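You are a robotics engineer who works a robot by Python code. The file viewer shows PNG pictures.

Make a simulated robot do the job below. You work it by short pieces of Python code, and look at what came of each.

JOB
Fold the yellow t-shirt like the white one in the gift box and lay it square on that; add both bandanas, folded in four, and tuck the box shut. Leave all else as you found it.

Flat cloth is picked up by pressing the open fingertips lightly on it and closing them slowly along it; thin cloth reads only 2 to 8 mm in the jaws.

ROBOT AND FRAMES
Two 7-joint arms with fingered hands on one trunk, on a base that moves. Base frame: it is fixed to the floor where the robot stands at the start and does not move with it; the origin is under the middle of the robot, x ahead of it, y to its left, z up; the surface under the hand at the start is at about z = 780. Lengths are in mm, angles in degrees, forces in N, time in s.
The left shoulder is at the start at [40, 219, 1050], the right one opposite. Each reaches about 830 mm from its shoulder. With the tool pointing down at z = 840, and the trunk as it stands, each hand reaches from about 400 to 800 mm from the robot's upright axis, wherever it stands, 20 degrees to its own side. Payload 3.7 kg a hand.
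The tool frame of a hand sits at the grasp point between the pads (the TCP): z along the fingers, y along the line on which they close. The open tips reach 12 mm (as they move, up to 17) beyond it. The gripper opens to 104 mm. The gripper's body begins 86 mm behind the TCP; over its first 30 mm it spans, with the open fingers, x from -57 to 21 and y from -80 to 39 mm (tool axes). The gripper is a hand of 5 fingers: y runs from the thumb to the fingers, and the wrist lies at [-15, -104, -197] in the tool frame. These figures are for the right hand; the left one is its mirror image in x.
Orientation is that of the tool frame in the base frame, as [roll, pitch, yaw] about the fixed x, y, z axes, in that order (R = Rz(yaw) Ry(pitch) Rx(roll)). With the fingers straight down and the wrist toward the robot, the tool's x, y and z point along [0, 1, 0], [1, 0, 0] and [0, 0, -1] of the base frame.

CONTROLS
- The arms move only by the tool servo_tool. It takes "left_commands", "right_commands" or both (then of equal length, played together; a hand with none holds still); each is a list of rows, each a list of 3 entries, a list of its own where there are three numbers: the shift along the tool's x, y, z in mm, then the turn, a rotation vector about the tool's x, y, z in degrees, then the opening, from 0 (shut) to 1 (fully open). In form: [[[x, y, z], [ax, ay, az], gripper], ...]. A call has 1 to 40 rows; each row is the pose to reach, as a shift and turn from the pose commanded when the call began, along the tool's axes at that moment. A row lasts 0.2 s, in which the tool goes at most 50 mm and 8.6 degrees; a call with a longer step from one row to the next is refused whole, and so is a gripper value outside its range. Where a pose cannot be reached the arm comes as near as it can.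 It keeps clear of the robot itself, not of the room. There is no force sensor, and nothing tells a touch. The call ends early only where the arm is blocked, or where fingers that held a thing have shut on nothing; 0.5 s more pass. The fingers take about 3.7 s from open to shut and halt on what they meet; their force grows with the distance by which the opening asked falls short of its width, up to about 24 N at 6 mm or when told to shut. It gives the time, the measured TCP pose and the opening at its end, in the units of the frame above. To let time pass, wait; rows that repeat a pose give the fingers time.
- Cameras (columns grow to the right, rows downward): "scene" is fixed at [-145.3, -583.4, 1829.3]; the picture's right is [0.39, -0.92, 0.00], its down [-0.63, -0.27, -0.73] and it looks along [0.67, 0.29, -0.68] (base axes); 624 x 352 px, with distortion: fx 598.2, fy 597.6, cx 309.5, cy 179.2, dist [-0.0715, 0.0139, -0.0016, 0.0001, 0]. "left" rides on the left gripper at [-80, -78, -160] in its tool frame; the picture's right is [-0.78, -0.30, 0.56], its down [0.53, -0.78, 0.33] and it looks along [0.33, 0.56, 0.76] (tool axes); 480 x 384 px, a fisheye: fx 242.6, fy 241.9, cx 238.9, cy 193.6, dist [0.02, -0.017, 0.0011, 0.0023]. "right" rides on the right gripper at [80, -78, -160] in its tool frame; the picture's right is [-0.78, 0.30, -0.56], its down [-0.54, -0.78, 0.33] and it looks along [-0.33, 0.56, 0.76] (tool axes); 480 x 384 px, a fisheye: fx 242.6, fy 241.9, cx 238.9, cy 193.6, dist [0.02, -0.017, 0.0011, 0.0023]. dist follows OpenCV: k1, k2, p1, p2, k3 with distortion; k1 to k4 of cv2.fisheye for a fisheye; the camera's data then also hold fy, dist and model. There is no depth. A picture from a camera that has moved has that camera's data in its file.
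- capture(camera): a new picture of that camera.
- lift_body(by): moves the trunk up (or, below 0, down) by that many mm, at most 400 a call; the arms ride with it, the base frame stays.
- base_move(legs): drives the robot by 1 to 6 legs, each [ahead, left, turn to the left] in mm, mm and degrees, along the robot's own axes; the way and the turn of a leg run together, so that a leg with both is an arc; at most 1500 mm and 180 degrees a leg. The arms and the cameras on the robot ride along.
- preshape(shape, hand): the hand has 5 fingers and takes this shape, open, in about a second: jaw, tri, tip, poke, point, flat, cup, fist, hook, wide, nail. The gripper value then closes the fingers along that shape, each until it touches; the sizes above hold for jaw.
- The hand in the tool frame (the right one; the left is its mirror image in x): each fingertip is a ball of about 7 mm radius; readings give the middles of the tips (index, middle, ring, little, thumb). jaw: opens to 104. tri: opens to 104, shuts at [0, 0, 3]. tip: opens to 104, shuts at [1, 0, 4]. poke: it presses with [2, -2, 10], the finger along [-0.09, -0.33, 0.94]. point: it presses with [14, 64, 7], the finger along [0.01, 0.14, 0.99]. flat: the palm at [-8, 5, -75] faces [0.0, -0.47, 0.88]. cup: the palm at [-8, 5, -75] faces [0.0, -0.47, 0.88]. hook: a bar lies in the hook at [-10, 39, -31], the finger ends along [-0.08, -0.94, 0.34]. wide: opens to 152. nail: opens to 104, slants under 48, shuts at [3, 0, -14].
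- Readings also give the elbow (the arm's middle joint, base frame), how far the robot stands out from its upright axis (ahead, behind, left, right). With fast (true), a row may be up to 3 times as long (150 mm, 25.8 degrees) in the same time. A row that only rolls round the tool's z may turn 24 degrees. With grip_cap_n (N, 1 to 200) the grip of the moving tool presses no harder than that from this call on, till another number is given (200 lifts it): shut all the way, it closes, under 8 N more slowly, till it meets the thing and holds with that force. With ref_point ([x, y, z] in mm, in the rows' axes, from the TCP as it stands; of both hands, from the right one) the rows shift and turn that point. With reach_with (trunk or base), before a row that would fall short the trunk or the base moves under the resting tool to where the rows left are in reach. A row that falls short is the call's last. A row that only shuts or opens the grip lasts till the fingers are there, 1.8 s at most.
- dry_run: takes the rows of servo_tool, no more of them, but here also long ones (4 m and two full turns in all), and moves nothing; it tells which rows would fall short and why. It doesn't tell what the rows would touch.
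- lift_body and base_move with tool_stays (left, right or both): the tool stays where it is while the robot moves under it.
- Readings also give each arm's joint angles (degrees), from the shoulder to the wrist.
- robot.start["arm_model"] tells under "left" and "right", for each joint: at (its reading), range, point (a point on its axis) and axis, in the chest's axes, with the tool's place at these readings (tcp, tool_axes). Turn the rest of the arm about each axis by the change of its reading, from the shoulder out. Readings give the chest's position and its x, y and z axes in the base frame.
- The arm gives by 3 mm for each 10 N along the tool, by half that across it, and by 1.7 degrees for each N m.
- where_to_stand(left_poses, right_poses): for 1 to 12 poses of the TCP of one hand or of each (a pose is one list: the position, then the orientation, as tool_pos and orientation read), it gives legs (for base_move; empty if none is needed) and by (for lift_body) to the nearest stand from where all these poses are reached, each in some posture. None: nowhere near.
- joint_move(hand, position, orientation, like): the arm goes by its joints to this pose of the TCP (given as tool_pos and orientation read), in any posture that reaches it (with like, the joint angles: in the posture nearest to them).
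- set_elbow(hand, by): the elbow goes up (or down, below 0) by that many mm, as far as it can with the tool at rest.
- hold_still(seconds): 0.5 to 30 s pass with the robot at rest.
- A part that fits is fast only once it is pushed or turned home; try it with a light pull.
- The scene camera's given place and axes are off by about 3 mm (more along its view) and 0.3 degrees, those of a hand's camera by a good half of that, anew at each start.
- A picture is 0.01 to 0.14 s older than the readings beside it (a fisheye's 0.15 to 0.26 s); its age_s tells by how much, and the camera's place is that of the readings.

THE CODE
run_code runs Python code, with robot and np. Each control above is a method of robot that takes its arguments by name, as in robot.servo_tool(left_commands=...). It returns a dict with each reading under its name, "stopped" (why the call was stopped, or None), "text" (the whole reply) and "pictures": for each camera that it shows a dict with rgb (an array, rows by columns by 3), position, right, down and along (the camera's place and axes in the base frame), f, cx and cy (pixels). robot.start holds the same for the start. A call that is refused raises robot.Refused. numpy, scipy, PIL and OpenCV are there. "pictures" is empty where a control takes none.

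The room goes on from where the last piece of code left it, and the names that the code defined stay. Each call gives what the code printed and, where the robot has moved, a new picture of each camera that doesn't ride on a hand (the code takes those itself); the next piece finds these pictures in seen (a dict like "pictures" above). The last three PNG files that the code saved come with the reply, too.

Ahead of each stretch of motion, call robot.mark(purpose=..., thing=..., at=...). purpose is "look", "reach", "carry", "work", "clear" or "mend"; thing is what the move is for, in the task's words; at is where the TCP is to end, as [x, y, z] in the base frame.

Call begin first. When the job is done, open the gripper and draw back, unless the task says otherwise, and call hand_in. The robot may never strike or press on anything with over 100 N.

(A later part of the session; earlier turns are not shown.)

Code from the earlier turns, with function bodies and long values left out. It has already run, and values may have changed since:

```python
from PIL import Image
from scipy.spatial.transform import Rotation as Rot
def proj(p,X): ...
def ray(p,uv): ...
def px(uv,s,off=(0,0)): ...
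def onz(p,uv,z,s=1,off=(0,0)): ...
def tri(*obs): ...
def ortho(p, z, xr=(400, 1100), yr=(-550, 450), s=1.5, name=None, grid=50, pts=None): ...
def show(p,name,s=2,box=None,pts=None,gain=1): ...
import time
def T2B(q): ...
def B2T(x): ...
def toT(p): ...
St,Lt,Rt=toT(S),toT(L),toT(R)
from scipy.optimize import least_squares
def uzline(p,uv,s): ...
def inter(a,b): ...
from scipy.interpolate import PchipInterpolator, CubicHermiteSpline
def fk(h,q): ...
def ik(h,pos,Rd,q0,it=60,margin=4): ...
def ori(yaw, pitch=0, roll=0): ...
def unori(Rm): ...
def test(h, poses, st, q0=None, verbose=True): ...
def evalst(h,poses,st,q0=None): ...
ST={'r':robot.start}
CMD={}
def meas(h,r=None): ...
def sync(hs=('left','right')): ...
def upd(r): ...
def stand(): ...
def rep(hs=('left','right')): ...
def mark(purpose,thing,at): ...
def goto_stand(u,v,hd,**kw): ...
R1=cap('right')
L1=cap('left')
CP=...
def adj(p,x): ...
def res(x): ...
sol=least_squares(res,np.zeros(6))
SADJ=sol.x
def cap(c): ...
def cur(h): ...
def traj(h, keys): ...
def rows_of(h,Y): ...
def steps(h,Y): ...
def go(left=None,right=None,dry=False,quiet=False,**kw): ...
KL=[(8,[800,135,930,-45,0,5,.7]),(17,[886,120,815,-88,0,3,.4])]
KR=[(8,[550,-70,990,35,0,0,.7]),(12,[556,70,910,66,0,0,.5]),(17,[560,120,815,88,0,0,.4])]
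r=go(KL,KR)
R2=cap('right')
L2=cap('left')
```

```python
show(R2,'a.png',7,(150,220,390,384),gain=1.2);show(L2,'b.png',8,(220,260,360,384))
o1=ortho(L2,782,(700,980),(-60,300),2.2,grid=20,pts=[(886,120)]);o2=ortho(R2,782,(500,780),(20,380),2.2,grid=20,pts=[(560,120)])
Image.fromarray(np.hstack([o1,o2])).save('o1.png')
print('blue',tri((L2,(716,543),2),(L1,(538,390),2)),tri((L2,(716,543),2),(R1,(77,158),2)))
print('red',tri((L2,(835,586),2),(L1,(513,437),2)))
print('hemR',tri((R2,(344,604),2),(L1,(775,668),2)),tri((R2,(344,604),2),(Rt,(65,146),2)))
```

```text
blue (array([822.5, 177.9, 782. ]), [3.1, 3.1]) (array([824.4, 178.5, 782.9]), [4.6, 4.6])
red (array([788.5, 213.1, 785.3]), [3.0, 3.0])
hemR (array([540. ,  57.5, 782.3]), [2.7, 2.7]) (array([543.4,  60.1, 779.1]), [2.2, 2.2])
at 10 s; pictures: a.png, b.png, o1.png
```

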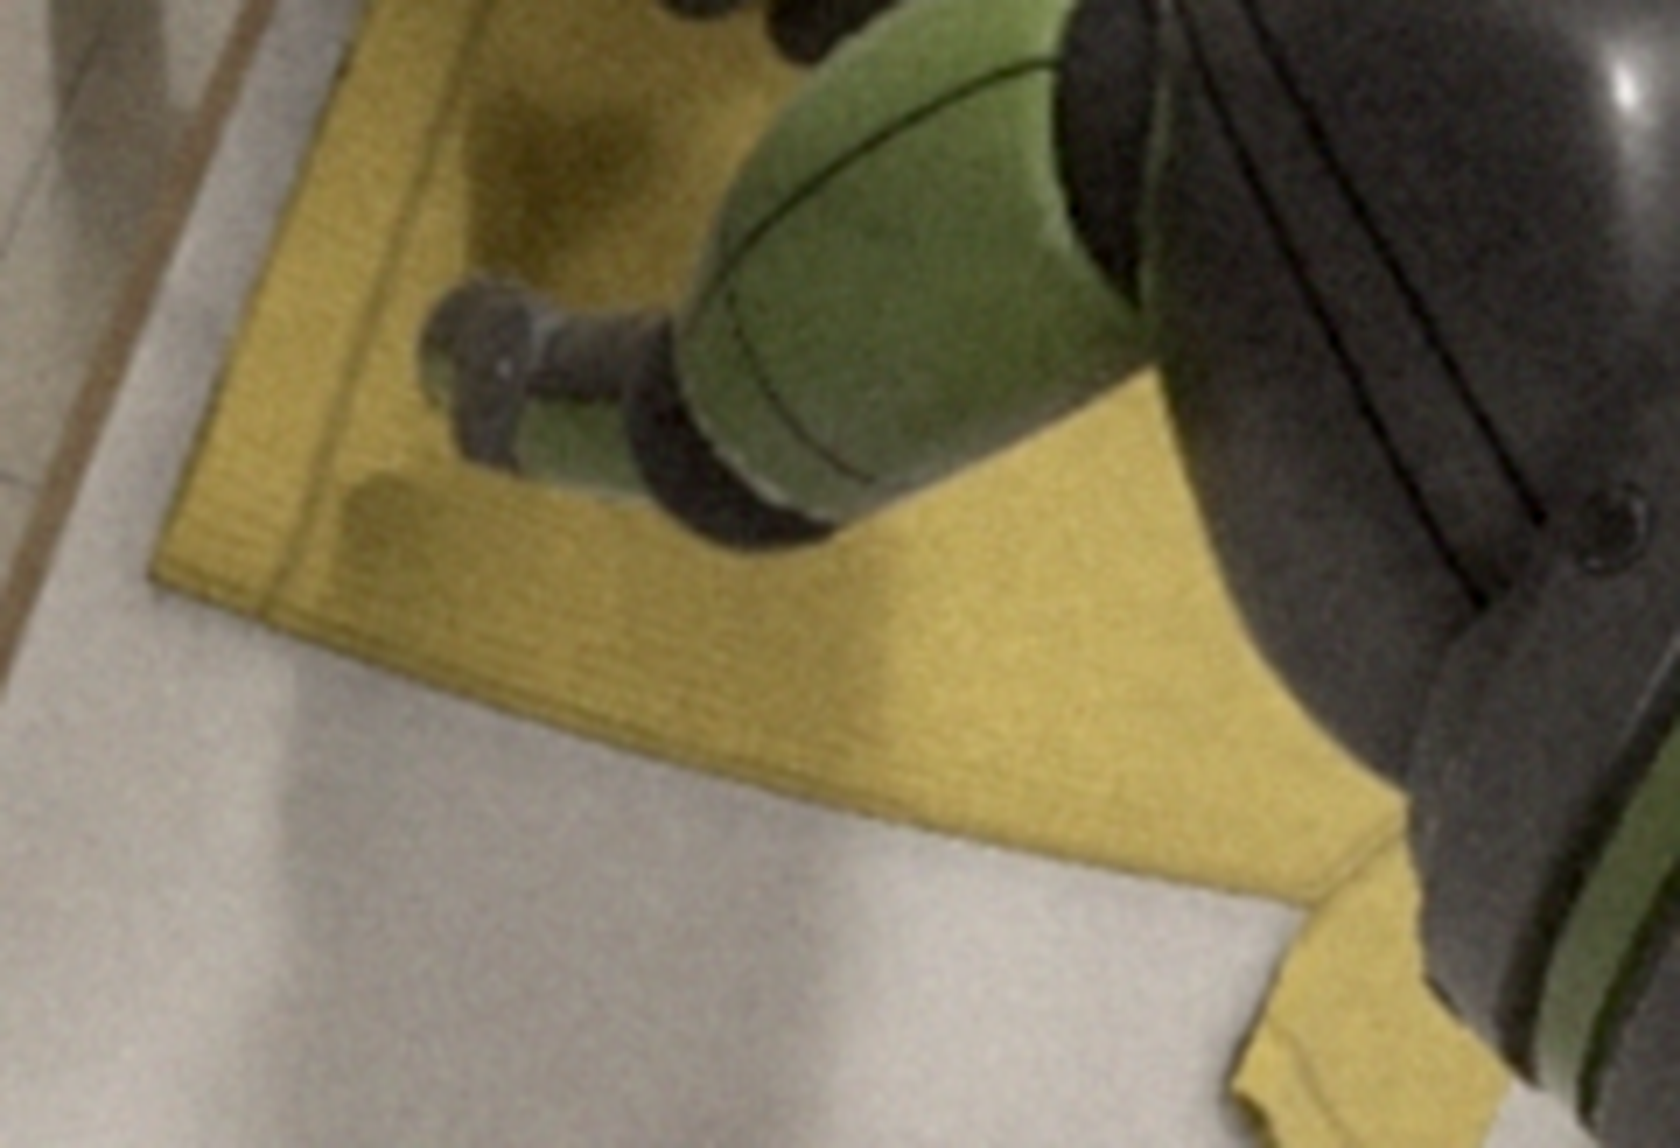

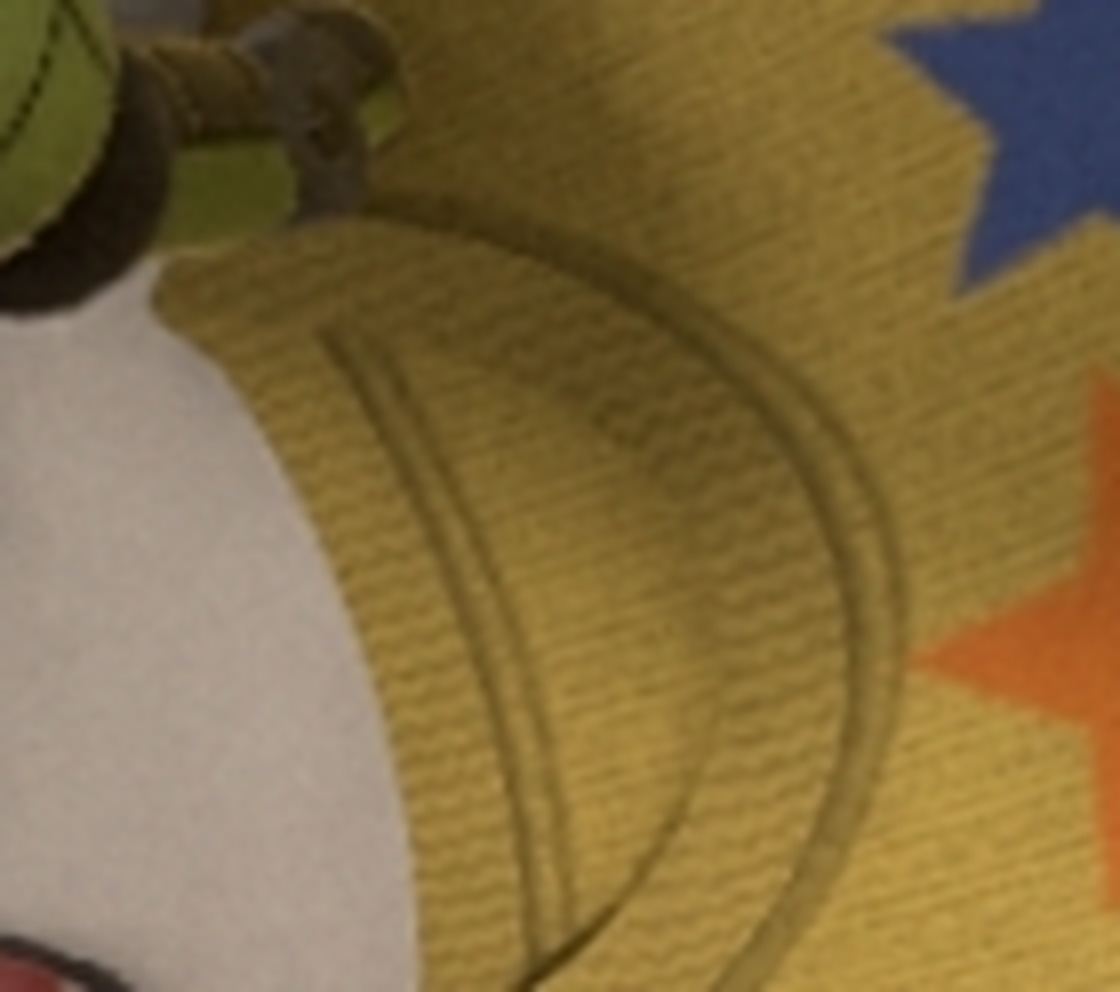

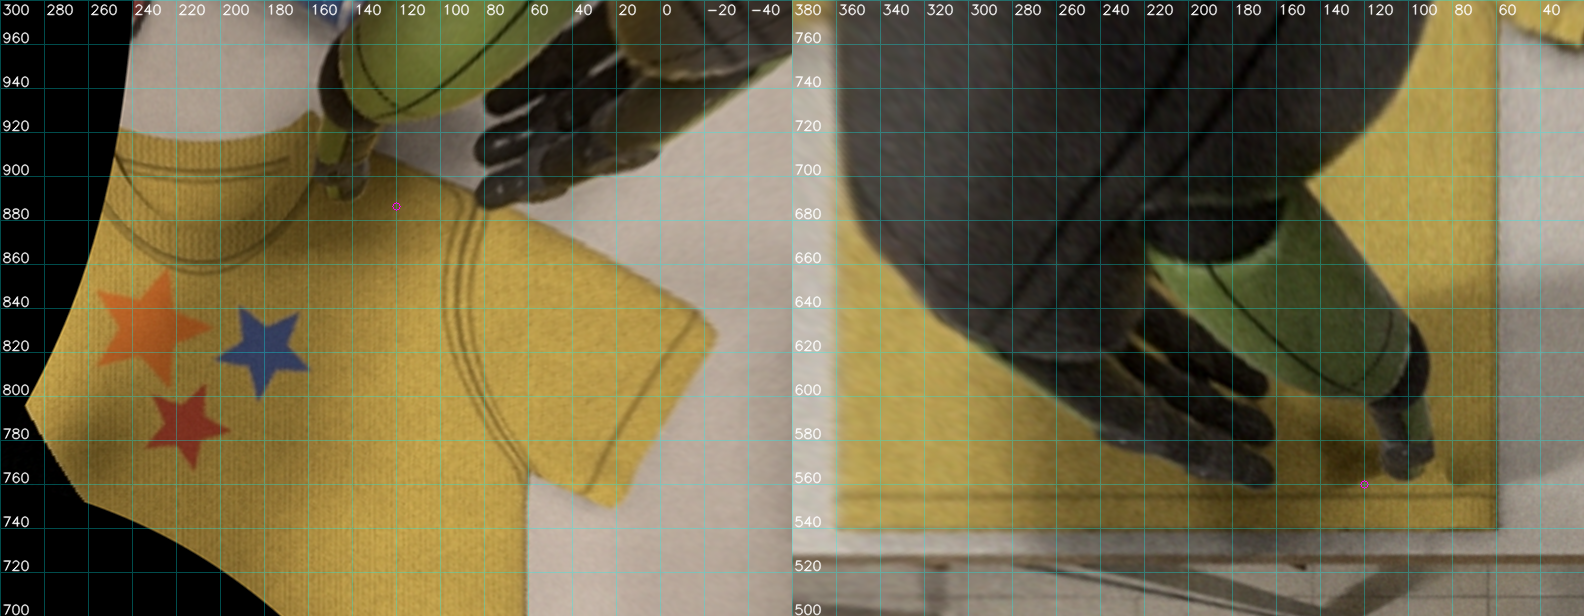

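```python
mark('reach','yellow t-shirt',(881,125,790))
r=go([(4,[882,124,789.5,-88,0,3,.4])],[(4,[560,124,790.5,88,0,0,.4])])
print(r['left_fingertips'],r['right_fingertips'])
R3=cap('right');L3=cap('left')
show(R3,'a.png',6,(150,170,330,330),gain=1.2);show(L3,'b.png',6,(170,160,350,320),gain=1.2)
```

```text
t 11.6 stopped None stand [ 249.5  227.9  -14.9 1109.9]
  left [880.9 126.  790.9] [-87.9   0.1   2.8] w 41.9 | meas-cmd [-1.1  2.   1.4] q [ 74  14 -79  41 104 -58 -58] elb [ 648.  407. 1030.]
  right [559.8 126.5 793.4] [87.9  0.2 -0.1] w 41.9 | meas-cmd [-0.2  2.5  2.9] q [ 37  28 -51 116  72 -83 -36] elb [ 376. -174.  888.]
  wall 8s
[[-5.8, 28.1, 4.1], [10.8, 27.9, 4.0], [26.9, 28.5, 0.7], [43.0, 30.9, -11.7], [-0.4, -29.3, 3.9]] [[6.2, 26.7, 4.4], [-10.5, 28.4, 3.0], [-27.2, 28.8, -0.2], [-42.8, 31.0, -12.1], [0.0, -29.0, 3.6]]
at 12 s; pictures: scene, a.png, b.png
```

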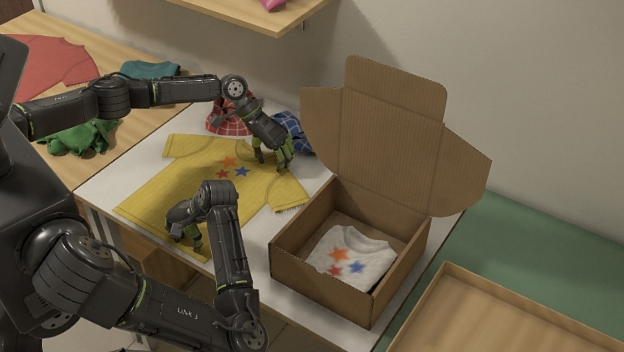

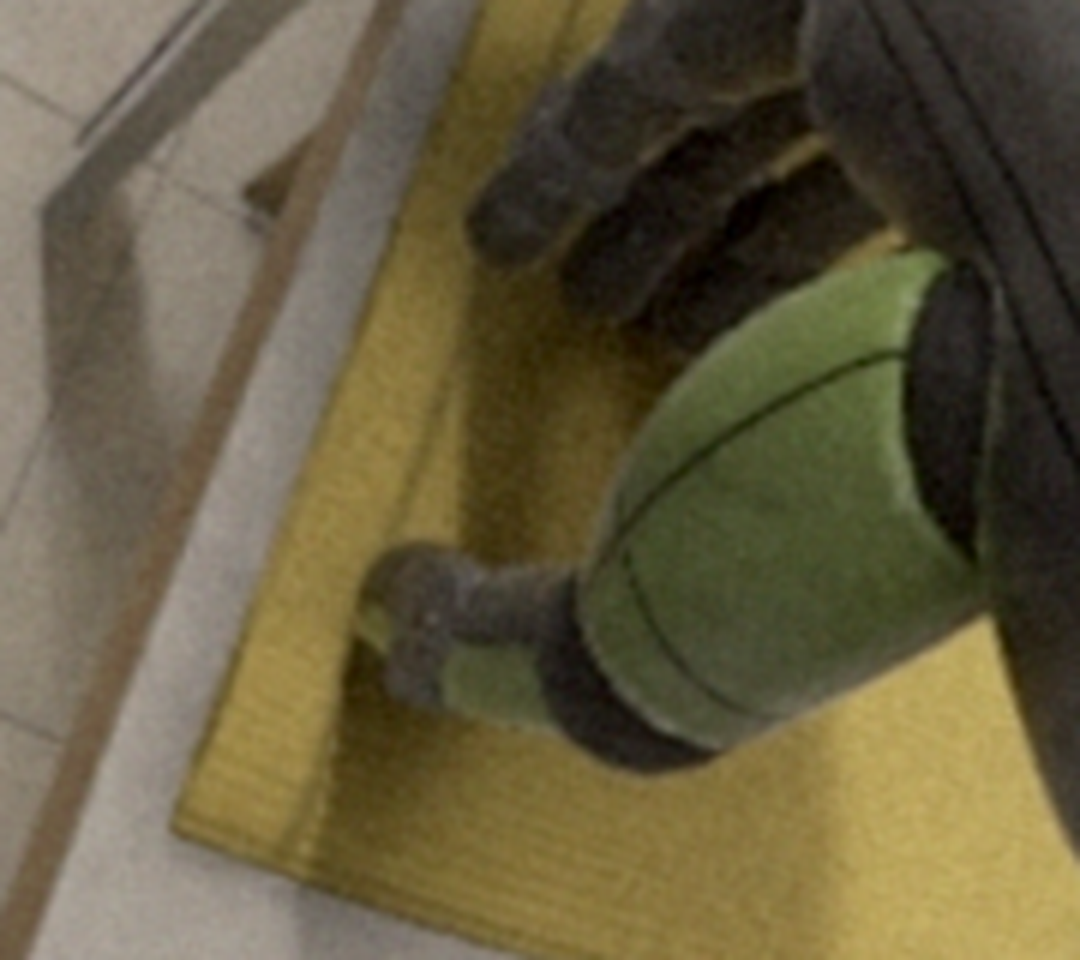

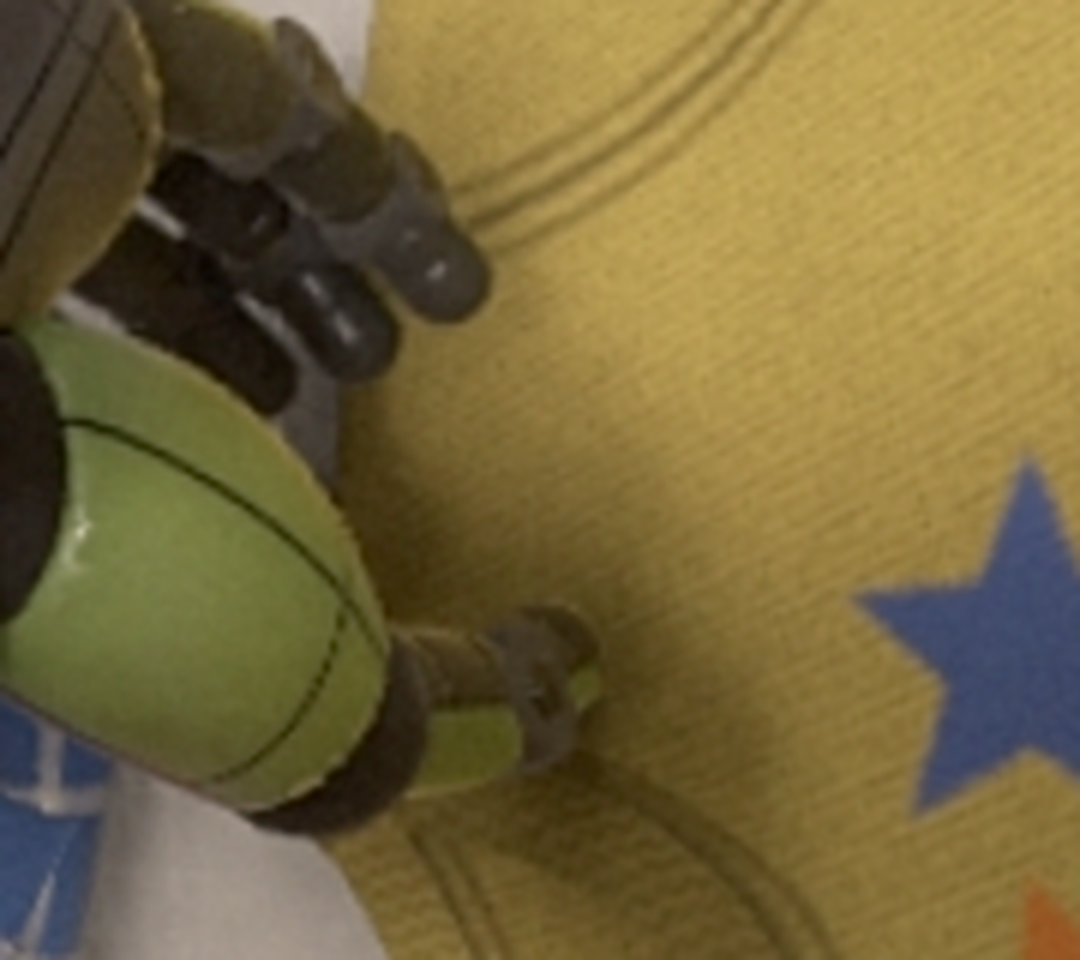

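```python
def lin(h,keys):
    t=[0]+[k[0] for k in keys]; Y=np.array([cur(h)]+[k[1] for k in keys],float)
    return np.stack([np.interp(np.arange(1,t[-1]+1),t,Y[:,i]) for i in range(7)],1)
mark('work','yellow t-shirt',(881,125,790))
r=go(lin('left',[(1,[882,124,788,-88,0,3,.38]),(10,[882,124,788,-88,0,3,0]),(12,[882,124,788,-88,0,3,0])]),
     lin('right',[(1,[560,124,791,88,0,0,.38]),(10,[560,124,791,88,0,0,0]),(12,[560,124,791,88,0,0,0])]))
print(r['left_fingertips'],r['right_fingertips'])
R3=cap('right');L3=cap('left')
show(R3,'a.png',6,(150,170,330,330),gain=1.2);show(L3,'b.png',6,(170,160,350,320),gain=1.2)
```

```text
t 16.7 stopped None stand [ 249.5  227.9  -14.9 1109.9]
  left [880.9 126.3 789.5] [-87.9   0.2   2.7] w 0.0 | meas-cmd [-1.1  2.3  1.5] q [ 74  14 -79  41 104 -58 -58] elb [ 649.  407. 1029.]
  right [560.4 126.8 793.4] [87.9  0.2 -0.1] w 4.3 | meas-cmd [0.4 2.8 2.4] q [ 37  27 -51 116  72 -83 -36] elb [ 376. -174.  888.]
  wall 78s
[[-7.4, 5.4, 5.7], [9.2, 2.8, 3.9], [26.7, -0.5, 0.2], [43.0, 0.4, -12.0], [0.8, 1.8, 2.0]] [[10.5, 9.8, 4.1], [-9.2, 9.0, 2.8], [-27.0, 3.7, 0.0], [-43.4, 5.4, -12.5], [2.0, -5.1, 1.2]]
at 17 s; pictures: scene, a.png, b.png
```

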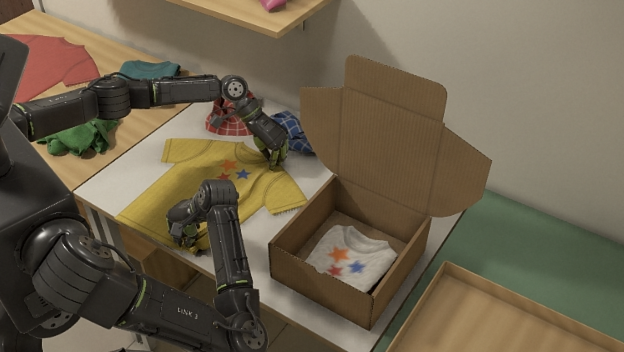

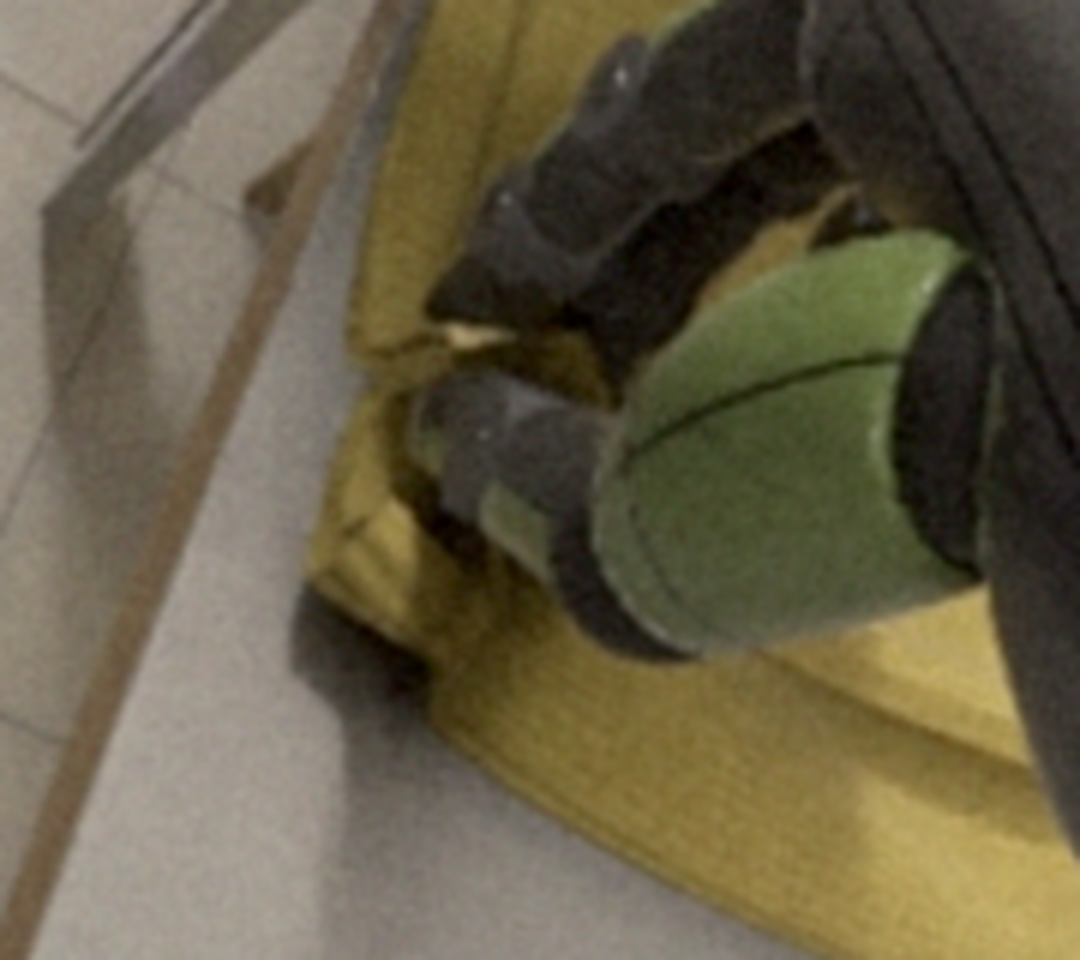

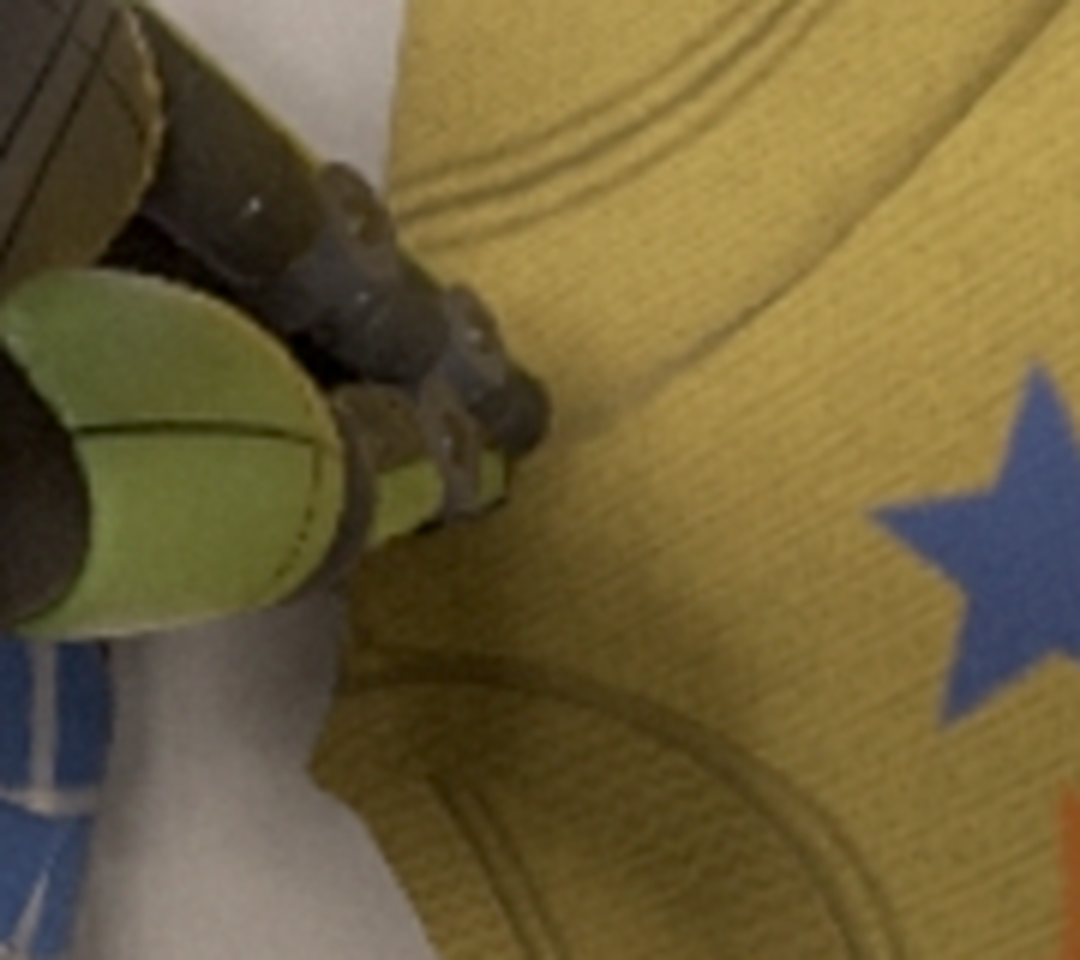

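```python
mark('mend','yellow t-shirt',(881,126,786))
r=go(lin('left',[(1,[882,124,793,-88,0,3,.05]),(7,[882,124,793,-88,0,3,.4]),(8,[882,124,792,-88,0,3,.4]),(10,[882,124,784,-88,0,3,.4])]))
print(r['left_fingertips'])
L3=cap('left')
show(L3,'b.png',6,(170,160,350,320),gain=1.2)
ortho(L3,780,(700,980),(-60,300),2.5,'o1.png',grid=20,pts=[(881,126)]);
```

```text
t 20.9 stopped None stand [ 249.5  227.9  -14.9 1109.9]
  left [881.  125.5 788.6] [-87.9   0.4   2.8] w 40.6 | meas-cmd [-1.   1.5  4.6] q [ 74  14 -78  41 104 -58 -59] elb [ 648.  406. 1028.]
  wall 54s
[[-5.6, 26.8, 4.3], [11.1, 27.5, 3.6], [26.9, 27.8, 0.2], [42.2, 31.2, -11.6], [0.0, -29.8, 2.6]]
at 21 s; pictures: scene, b.png, o1.png
```

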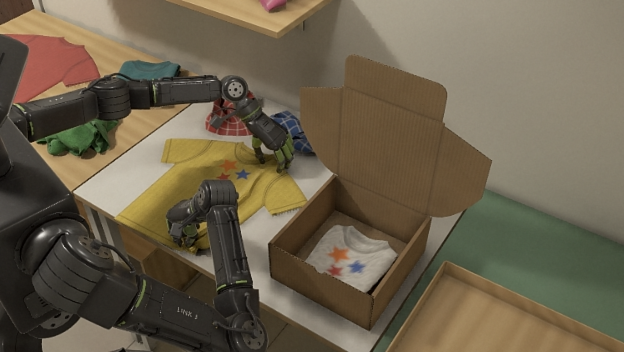

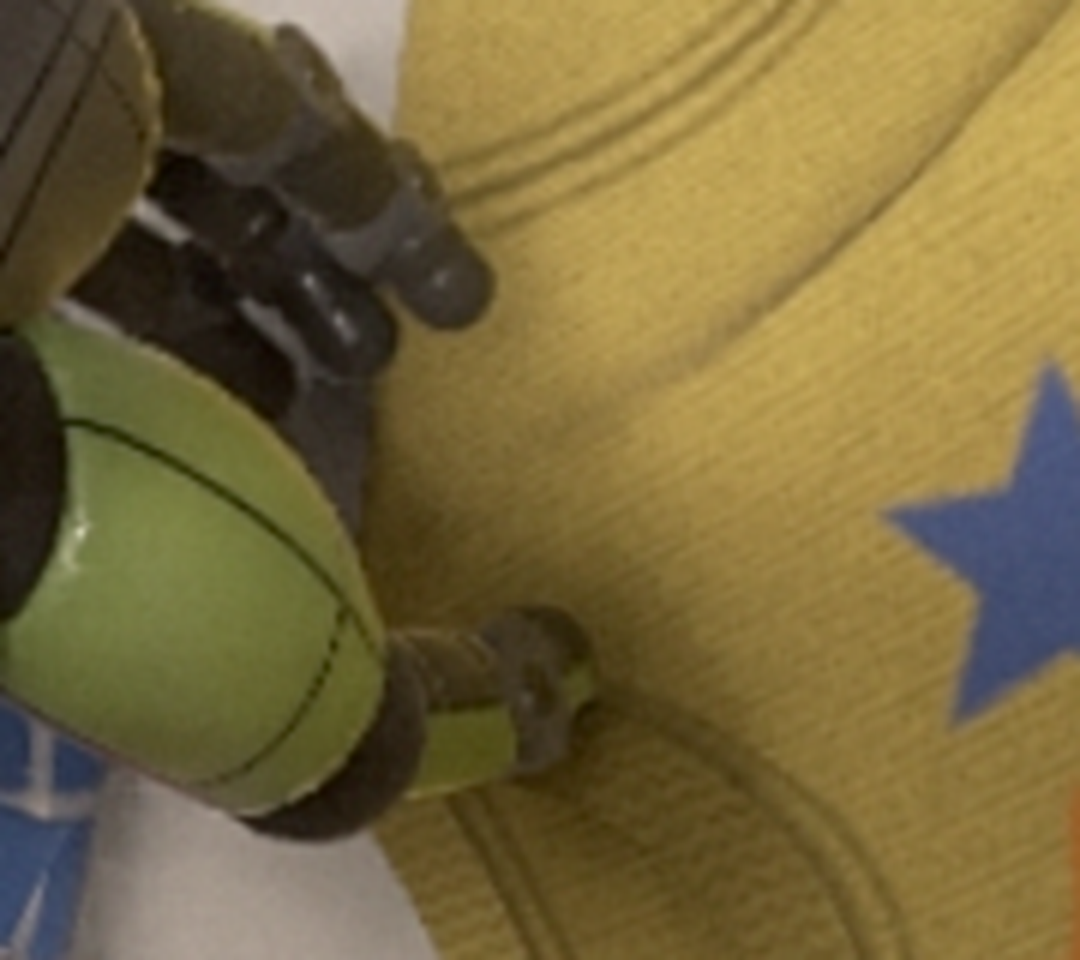

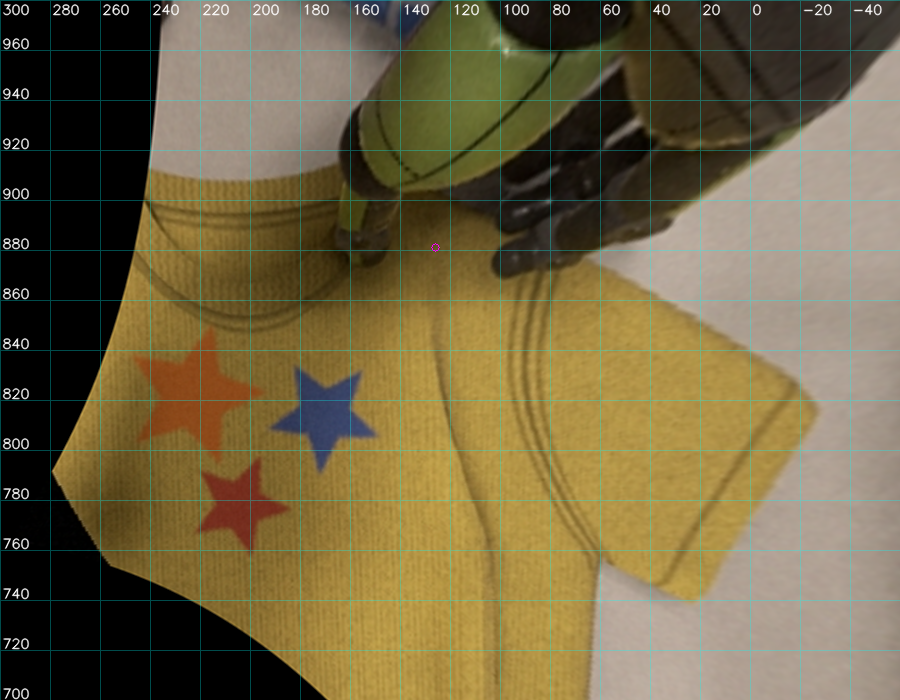

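```python
mark('work','yellow t-shirt',(871,119,788))
r=go(lin('left',[(1,[882,124,795,-88,0,3,.4]),(2,[871,117,795,-88,0,2,.4]),(4,[871,117,785,-88,0,2,.4]),(5,[871,117,785,-88,0,2,.4]),(14,[871,117,785,-88,0,2,0]),(15,[871,117,785,-88,0,2,0])]))
print(r['left_fingertips'])
L3=cap('left')
show(L3,'b.png',6,(170,160,350,320),gain=1.2)
```

```text
t 24.3 stopped None stand [ 249.5  227.9  -14.9 1109.9]
  left [870.7 119.5 788.3] [-87.9   0.1   2. ] w 9.2 | meas-cmd [-0.3  2.5  3.3] q [ 74  15 -79  44 103 -58 -56] elb [ 648.  409. 1026.]
  wall 57s
[[-5.9, 10.9, 3.0], [10.5, 9.5, 3.8], [27.8, 7.3, 0.9], [42.4, 8.8, -12.5], [-2.2, -4.5, 0.1]]
at 24 s; pictures: scene, b.png
```

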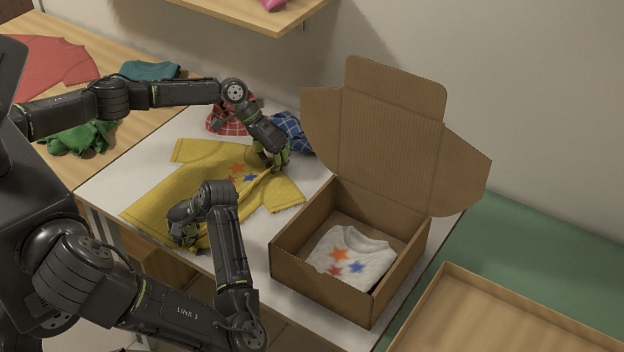

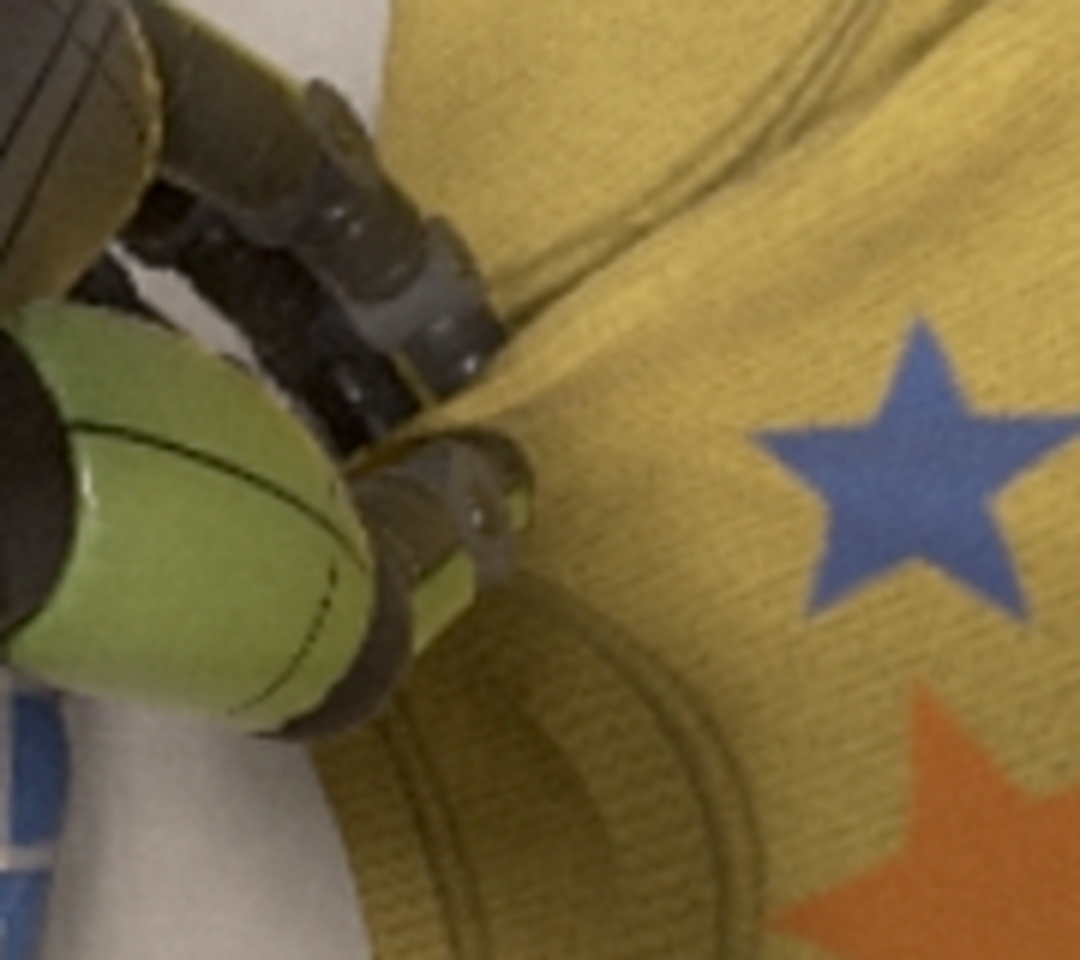

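```python
for uv in [(123,0),(60,110),(0,275),(135,10),(70,125)]:
    print(uv,inter(uzline(adj(St,SADJ),(832,98),3),uzline(L1,uv,2)).round())
KL=[(3,[871,135,825,-88,0,6,0]),(12,[871,268,950,-88,0,27,0])]
KR=[(3,[559,142,829,88,0,0,0]),(12,[557,272,954,88,0,0,0])]
go(KL,KR,dry=True)
test('left',[KL[1][1]],stand(),np.array(ST['r']['left_joint angles']))
show(L1,'a.png',5,(0,0,200,200),pts=[(880,v,1190) for v in range(150,1000,100)]+[(880,v,1170) for v in range(150,1000,100)])
```

```text
(123, 0) [ 860. 1204.]
(60, 110) [ 861. 1203.]
(0, 275) [ 862. 1202.]
(135, 10) [ 870. 1197.]
(70, 125) [ 872. 1195.]
{'left': (np.float64(26.1), np.float64(3.0)), 'right': (np.float64(25.8), np.float64(0.0))}
every row is in reach
left fingertips at the last pose, as now bent (base frame): [[899.0, 97.0, 946.0], [914.0, 96.0, 953.0], [929.0, 97.0, 963.0], [936.0, 94.0, 981.0], [904.0, 112.0, 950.0]]
right fingertips at the last pose, as now bent (base frame): [[589.0, 180.0, 950.0], [608.0, 175.0, 951.0], [624.0, 167.0, 954.0], [640.0, 166.0, 966.0], [594.0, 165.0, 953.0]]
left [871, 268, 950, -88, 0, 27, 0] err 0.0 [ 85.  50. -79.  92.  88. -53. -41.] elbow [ 613.  600. 1096.] wrist [ 791.  370. 1132.]
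at 24 s; pictures: scene, a.png
```

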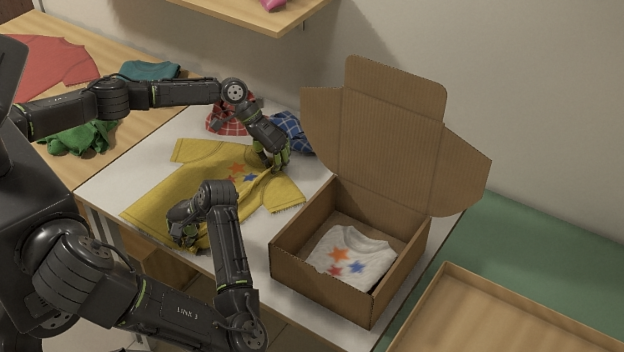

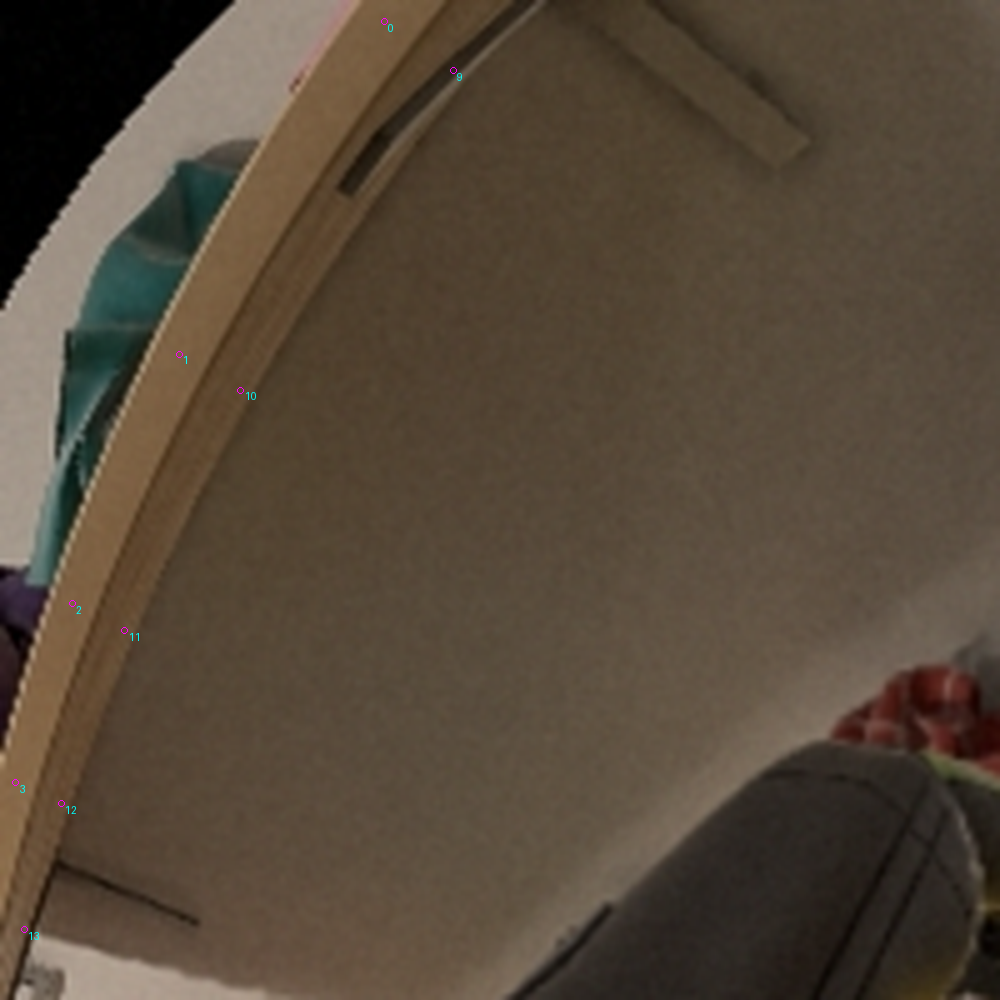

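```python
mark('work','yellow t-shirt',(871,270,950))
go(KL,KR)
def look(*cs,s=2,gain=1.15):
    out={}
    for c in cs:
        p=cap(c); out[c]=p
        if c=='scene': show(p,'scene_z.png',5,(90,60,400,330))
        else: show(p,c+'.png',s,gain=gain)
    return out
V4=look('scene','left','right')
```

```text
t 27.8 stopped None stand [ 249.5  227.9  -14.9 1108.9]
  left [869.8 271.5 950.6] [-88.1   0.1  26.8] w 4.3 | meas-cmd [-1.2  3.5  0.6] q [ 87  52 -81  93  90 -52 -42] elb [ 607.  602. 1102.]
  right [555.8 275.1 954.4] [88.  -0.   0.2] w 3.3 | meas-cmd [-1.2  3.1  0.4] q [ 65   2 -58 112  78 -89  -4] elb [515. -66. 985.]
  wall 56s
at 28 s; pictures: scene, scene_z.png, left.png, right.png
```

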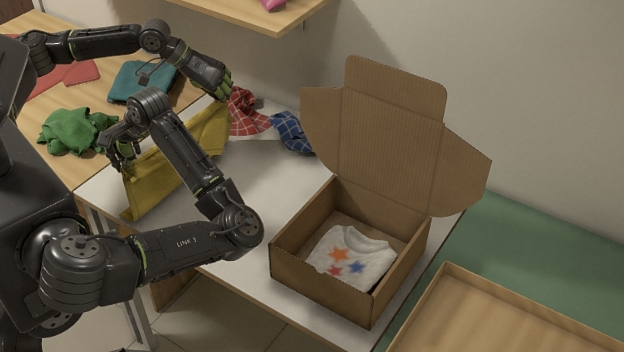

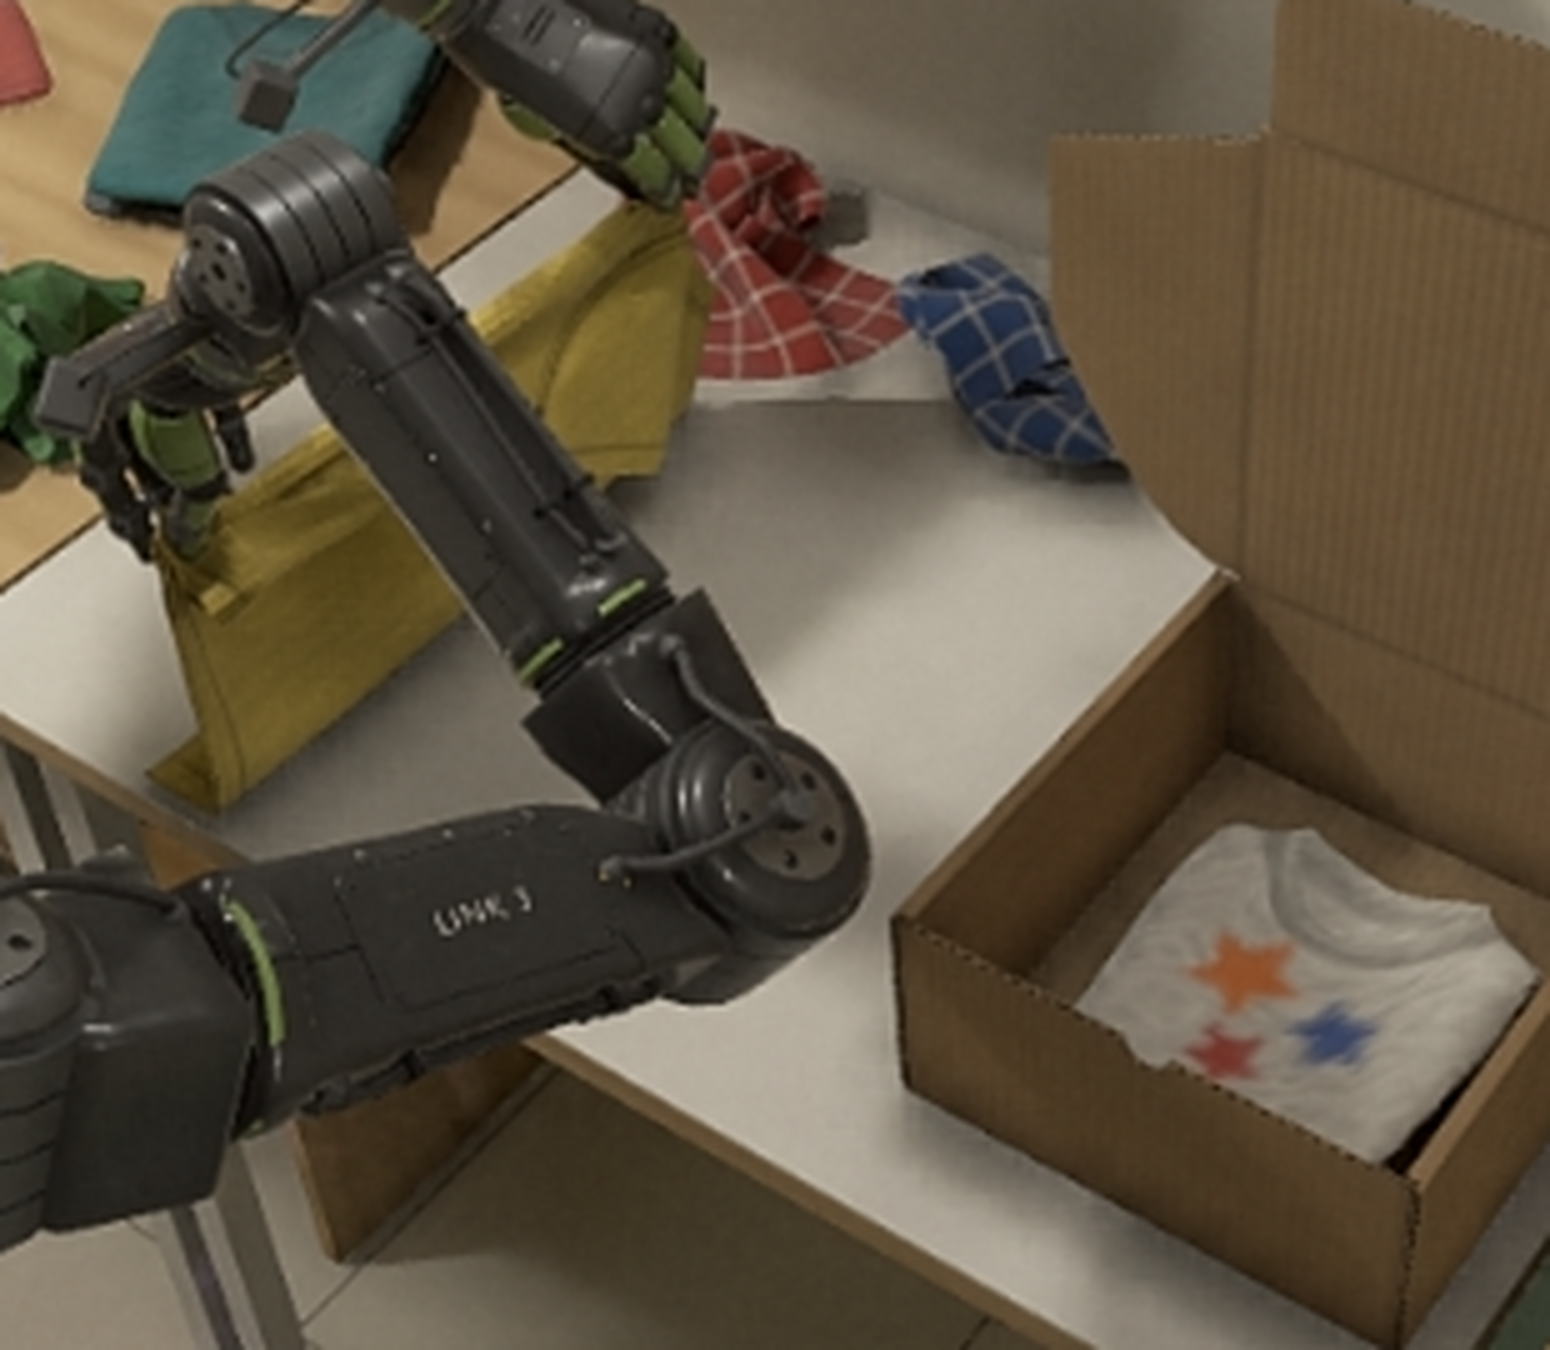

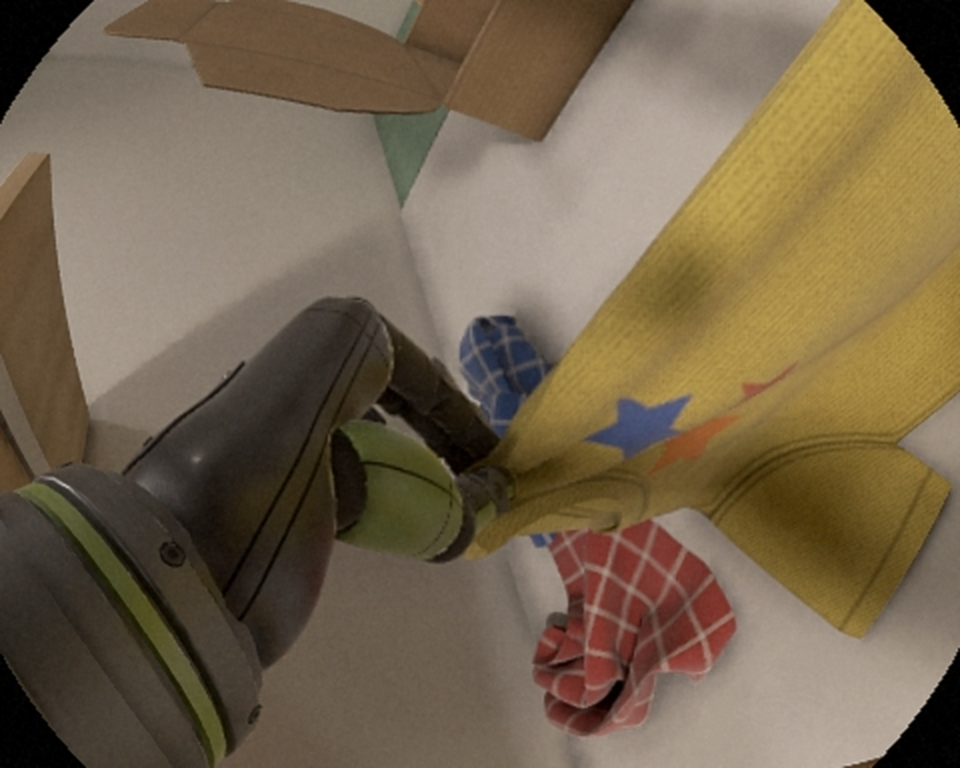

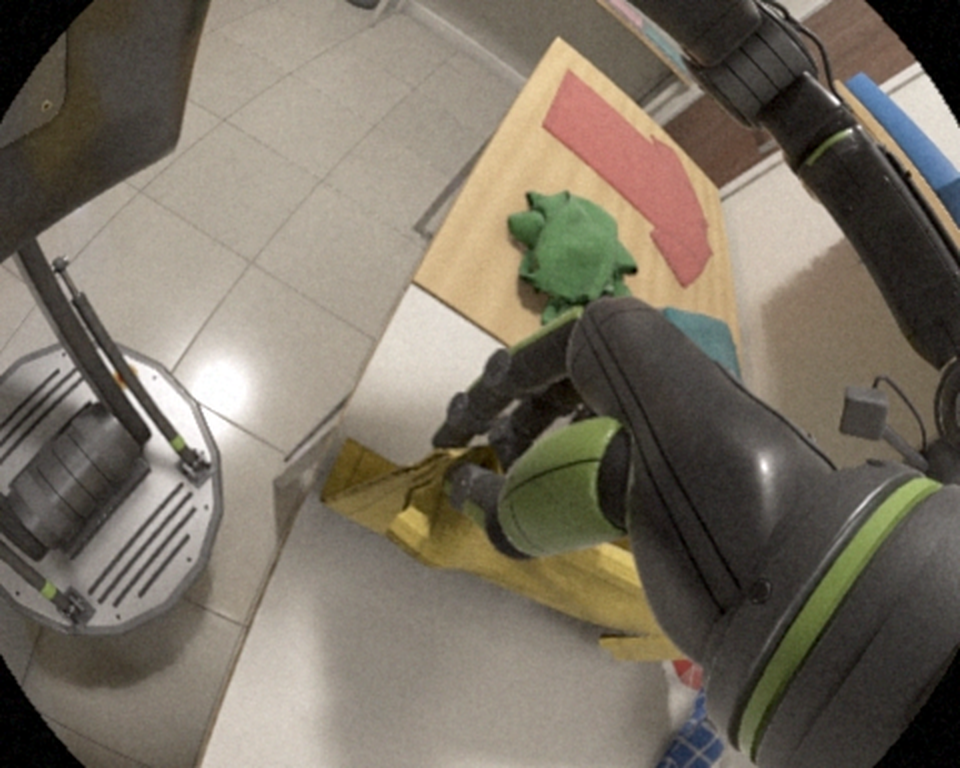

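```python
show(V4['right'],'a.png',7,(140,190,360,350),gain=1.1)
show(V4['scene'],'b.png',10,(105,85,245,235),gain=1.3)
print('hem corner flap',tri((V4['scene'],(215,608),5,(90,60)),(V4['right'],(392,530),2)))
print('sleeve low',tri((V4['scene'],(600,478),5,(90,60)),(V4['right'],(600,640),2)))
print('left hem corner',onz(V4['right'],(347,437),782,2),onz(V4['scene'],(147,772),782,5,(90,60)))
print('foot',onz(V4['right'],(322,500),785,2),onz(V4['scene'],(220,808),785,5,(90,60)))
print('L sleeve',onz(V4['left'],(862,637),782,2),onz(V4['left'],(949,487),782,2),onz(V4['left'],(900,442),782,2))
```

```text
hem corner flap (array([543.4, 246.8, 931.7]), [2.1, 2.1])
sleeve low (array([799.6, 258.3, 816.4]), [2.3, 2.3])
left hem corner [537.62910873 335.01982832 782.        ] [541.08797733 331.42954109 782.        ]
foot [539.2485858  282.55020238 785.        ] [542.22695978 281.66173997 785.        ]
L sleeve [829.22312944 412.48976929 782.        ] [751.30667922 364.36669059 782.        ] [762.94242196 329.85219133 782.        ]
at 28 s; pictures: a.png, b.png
```

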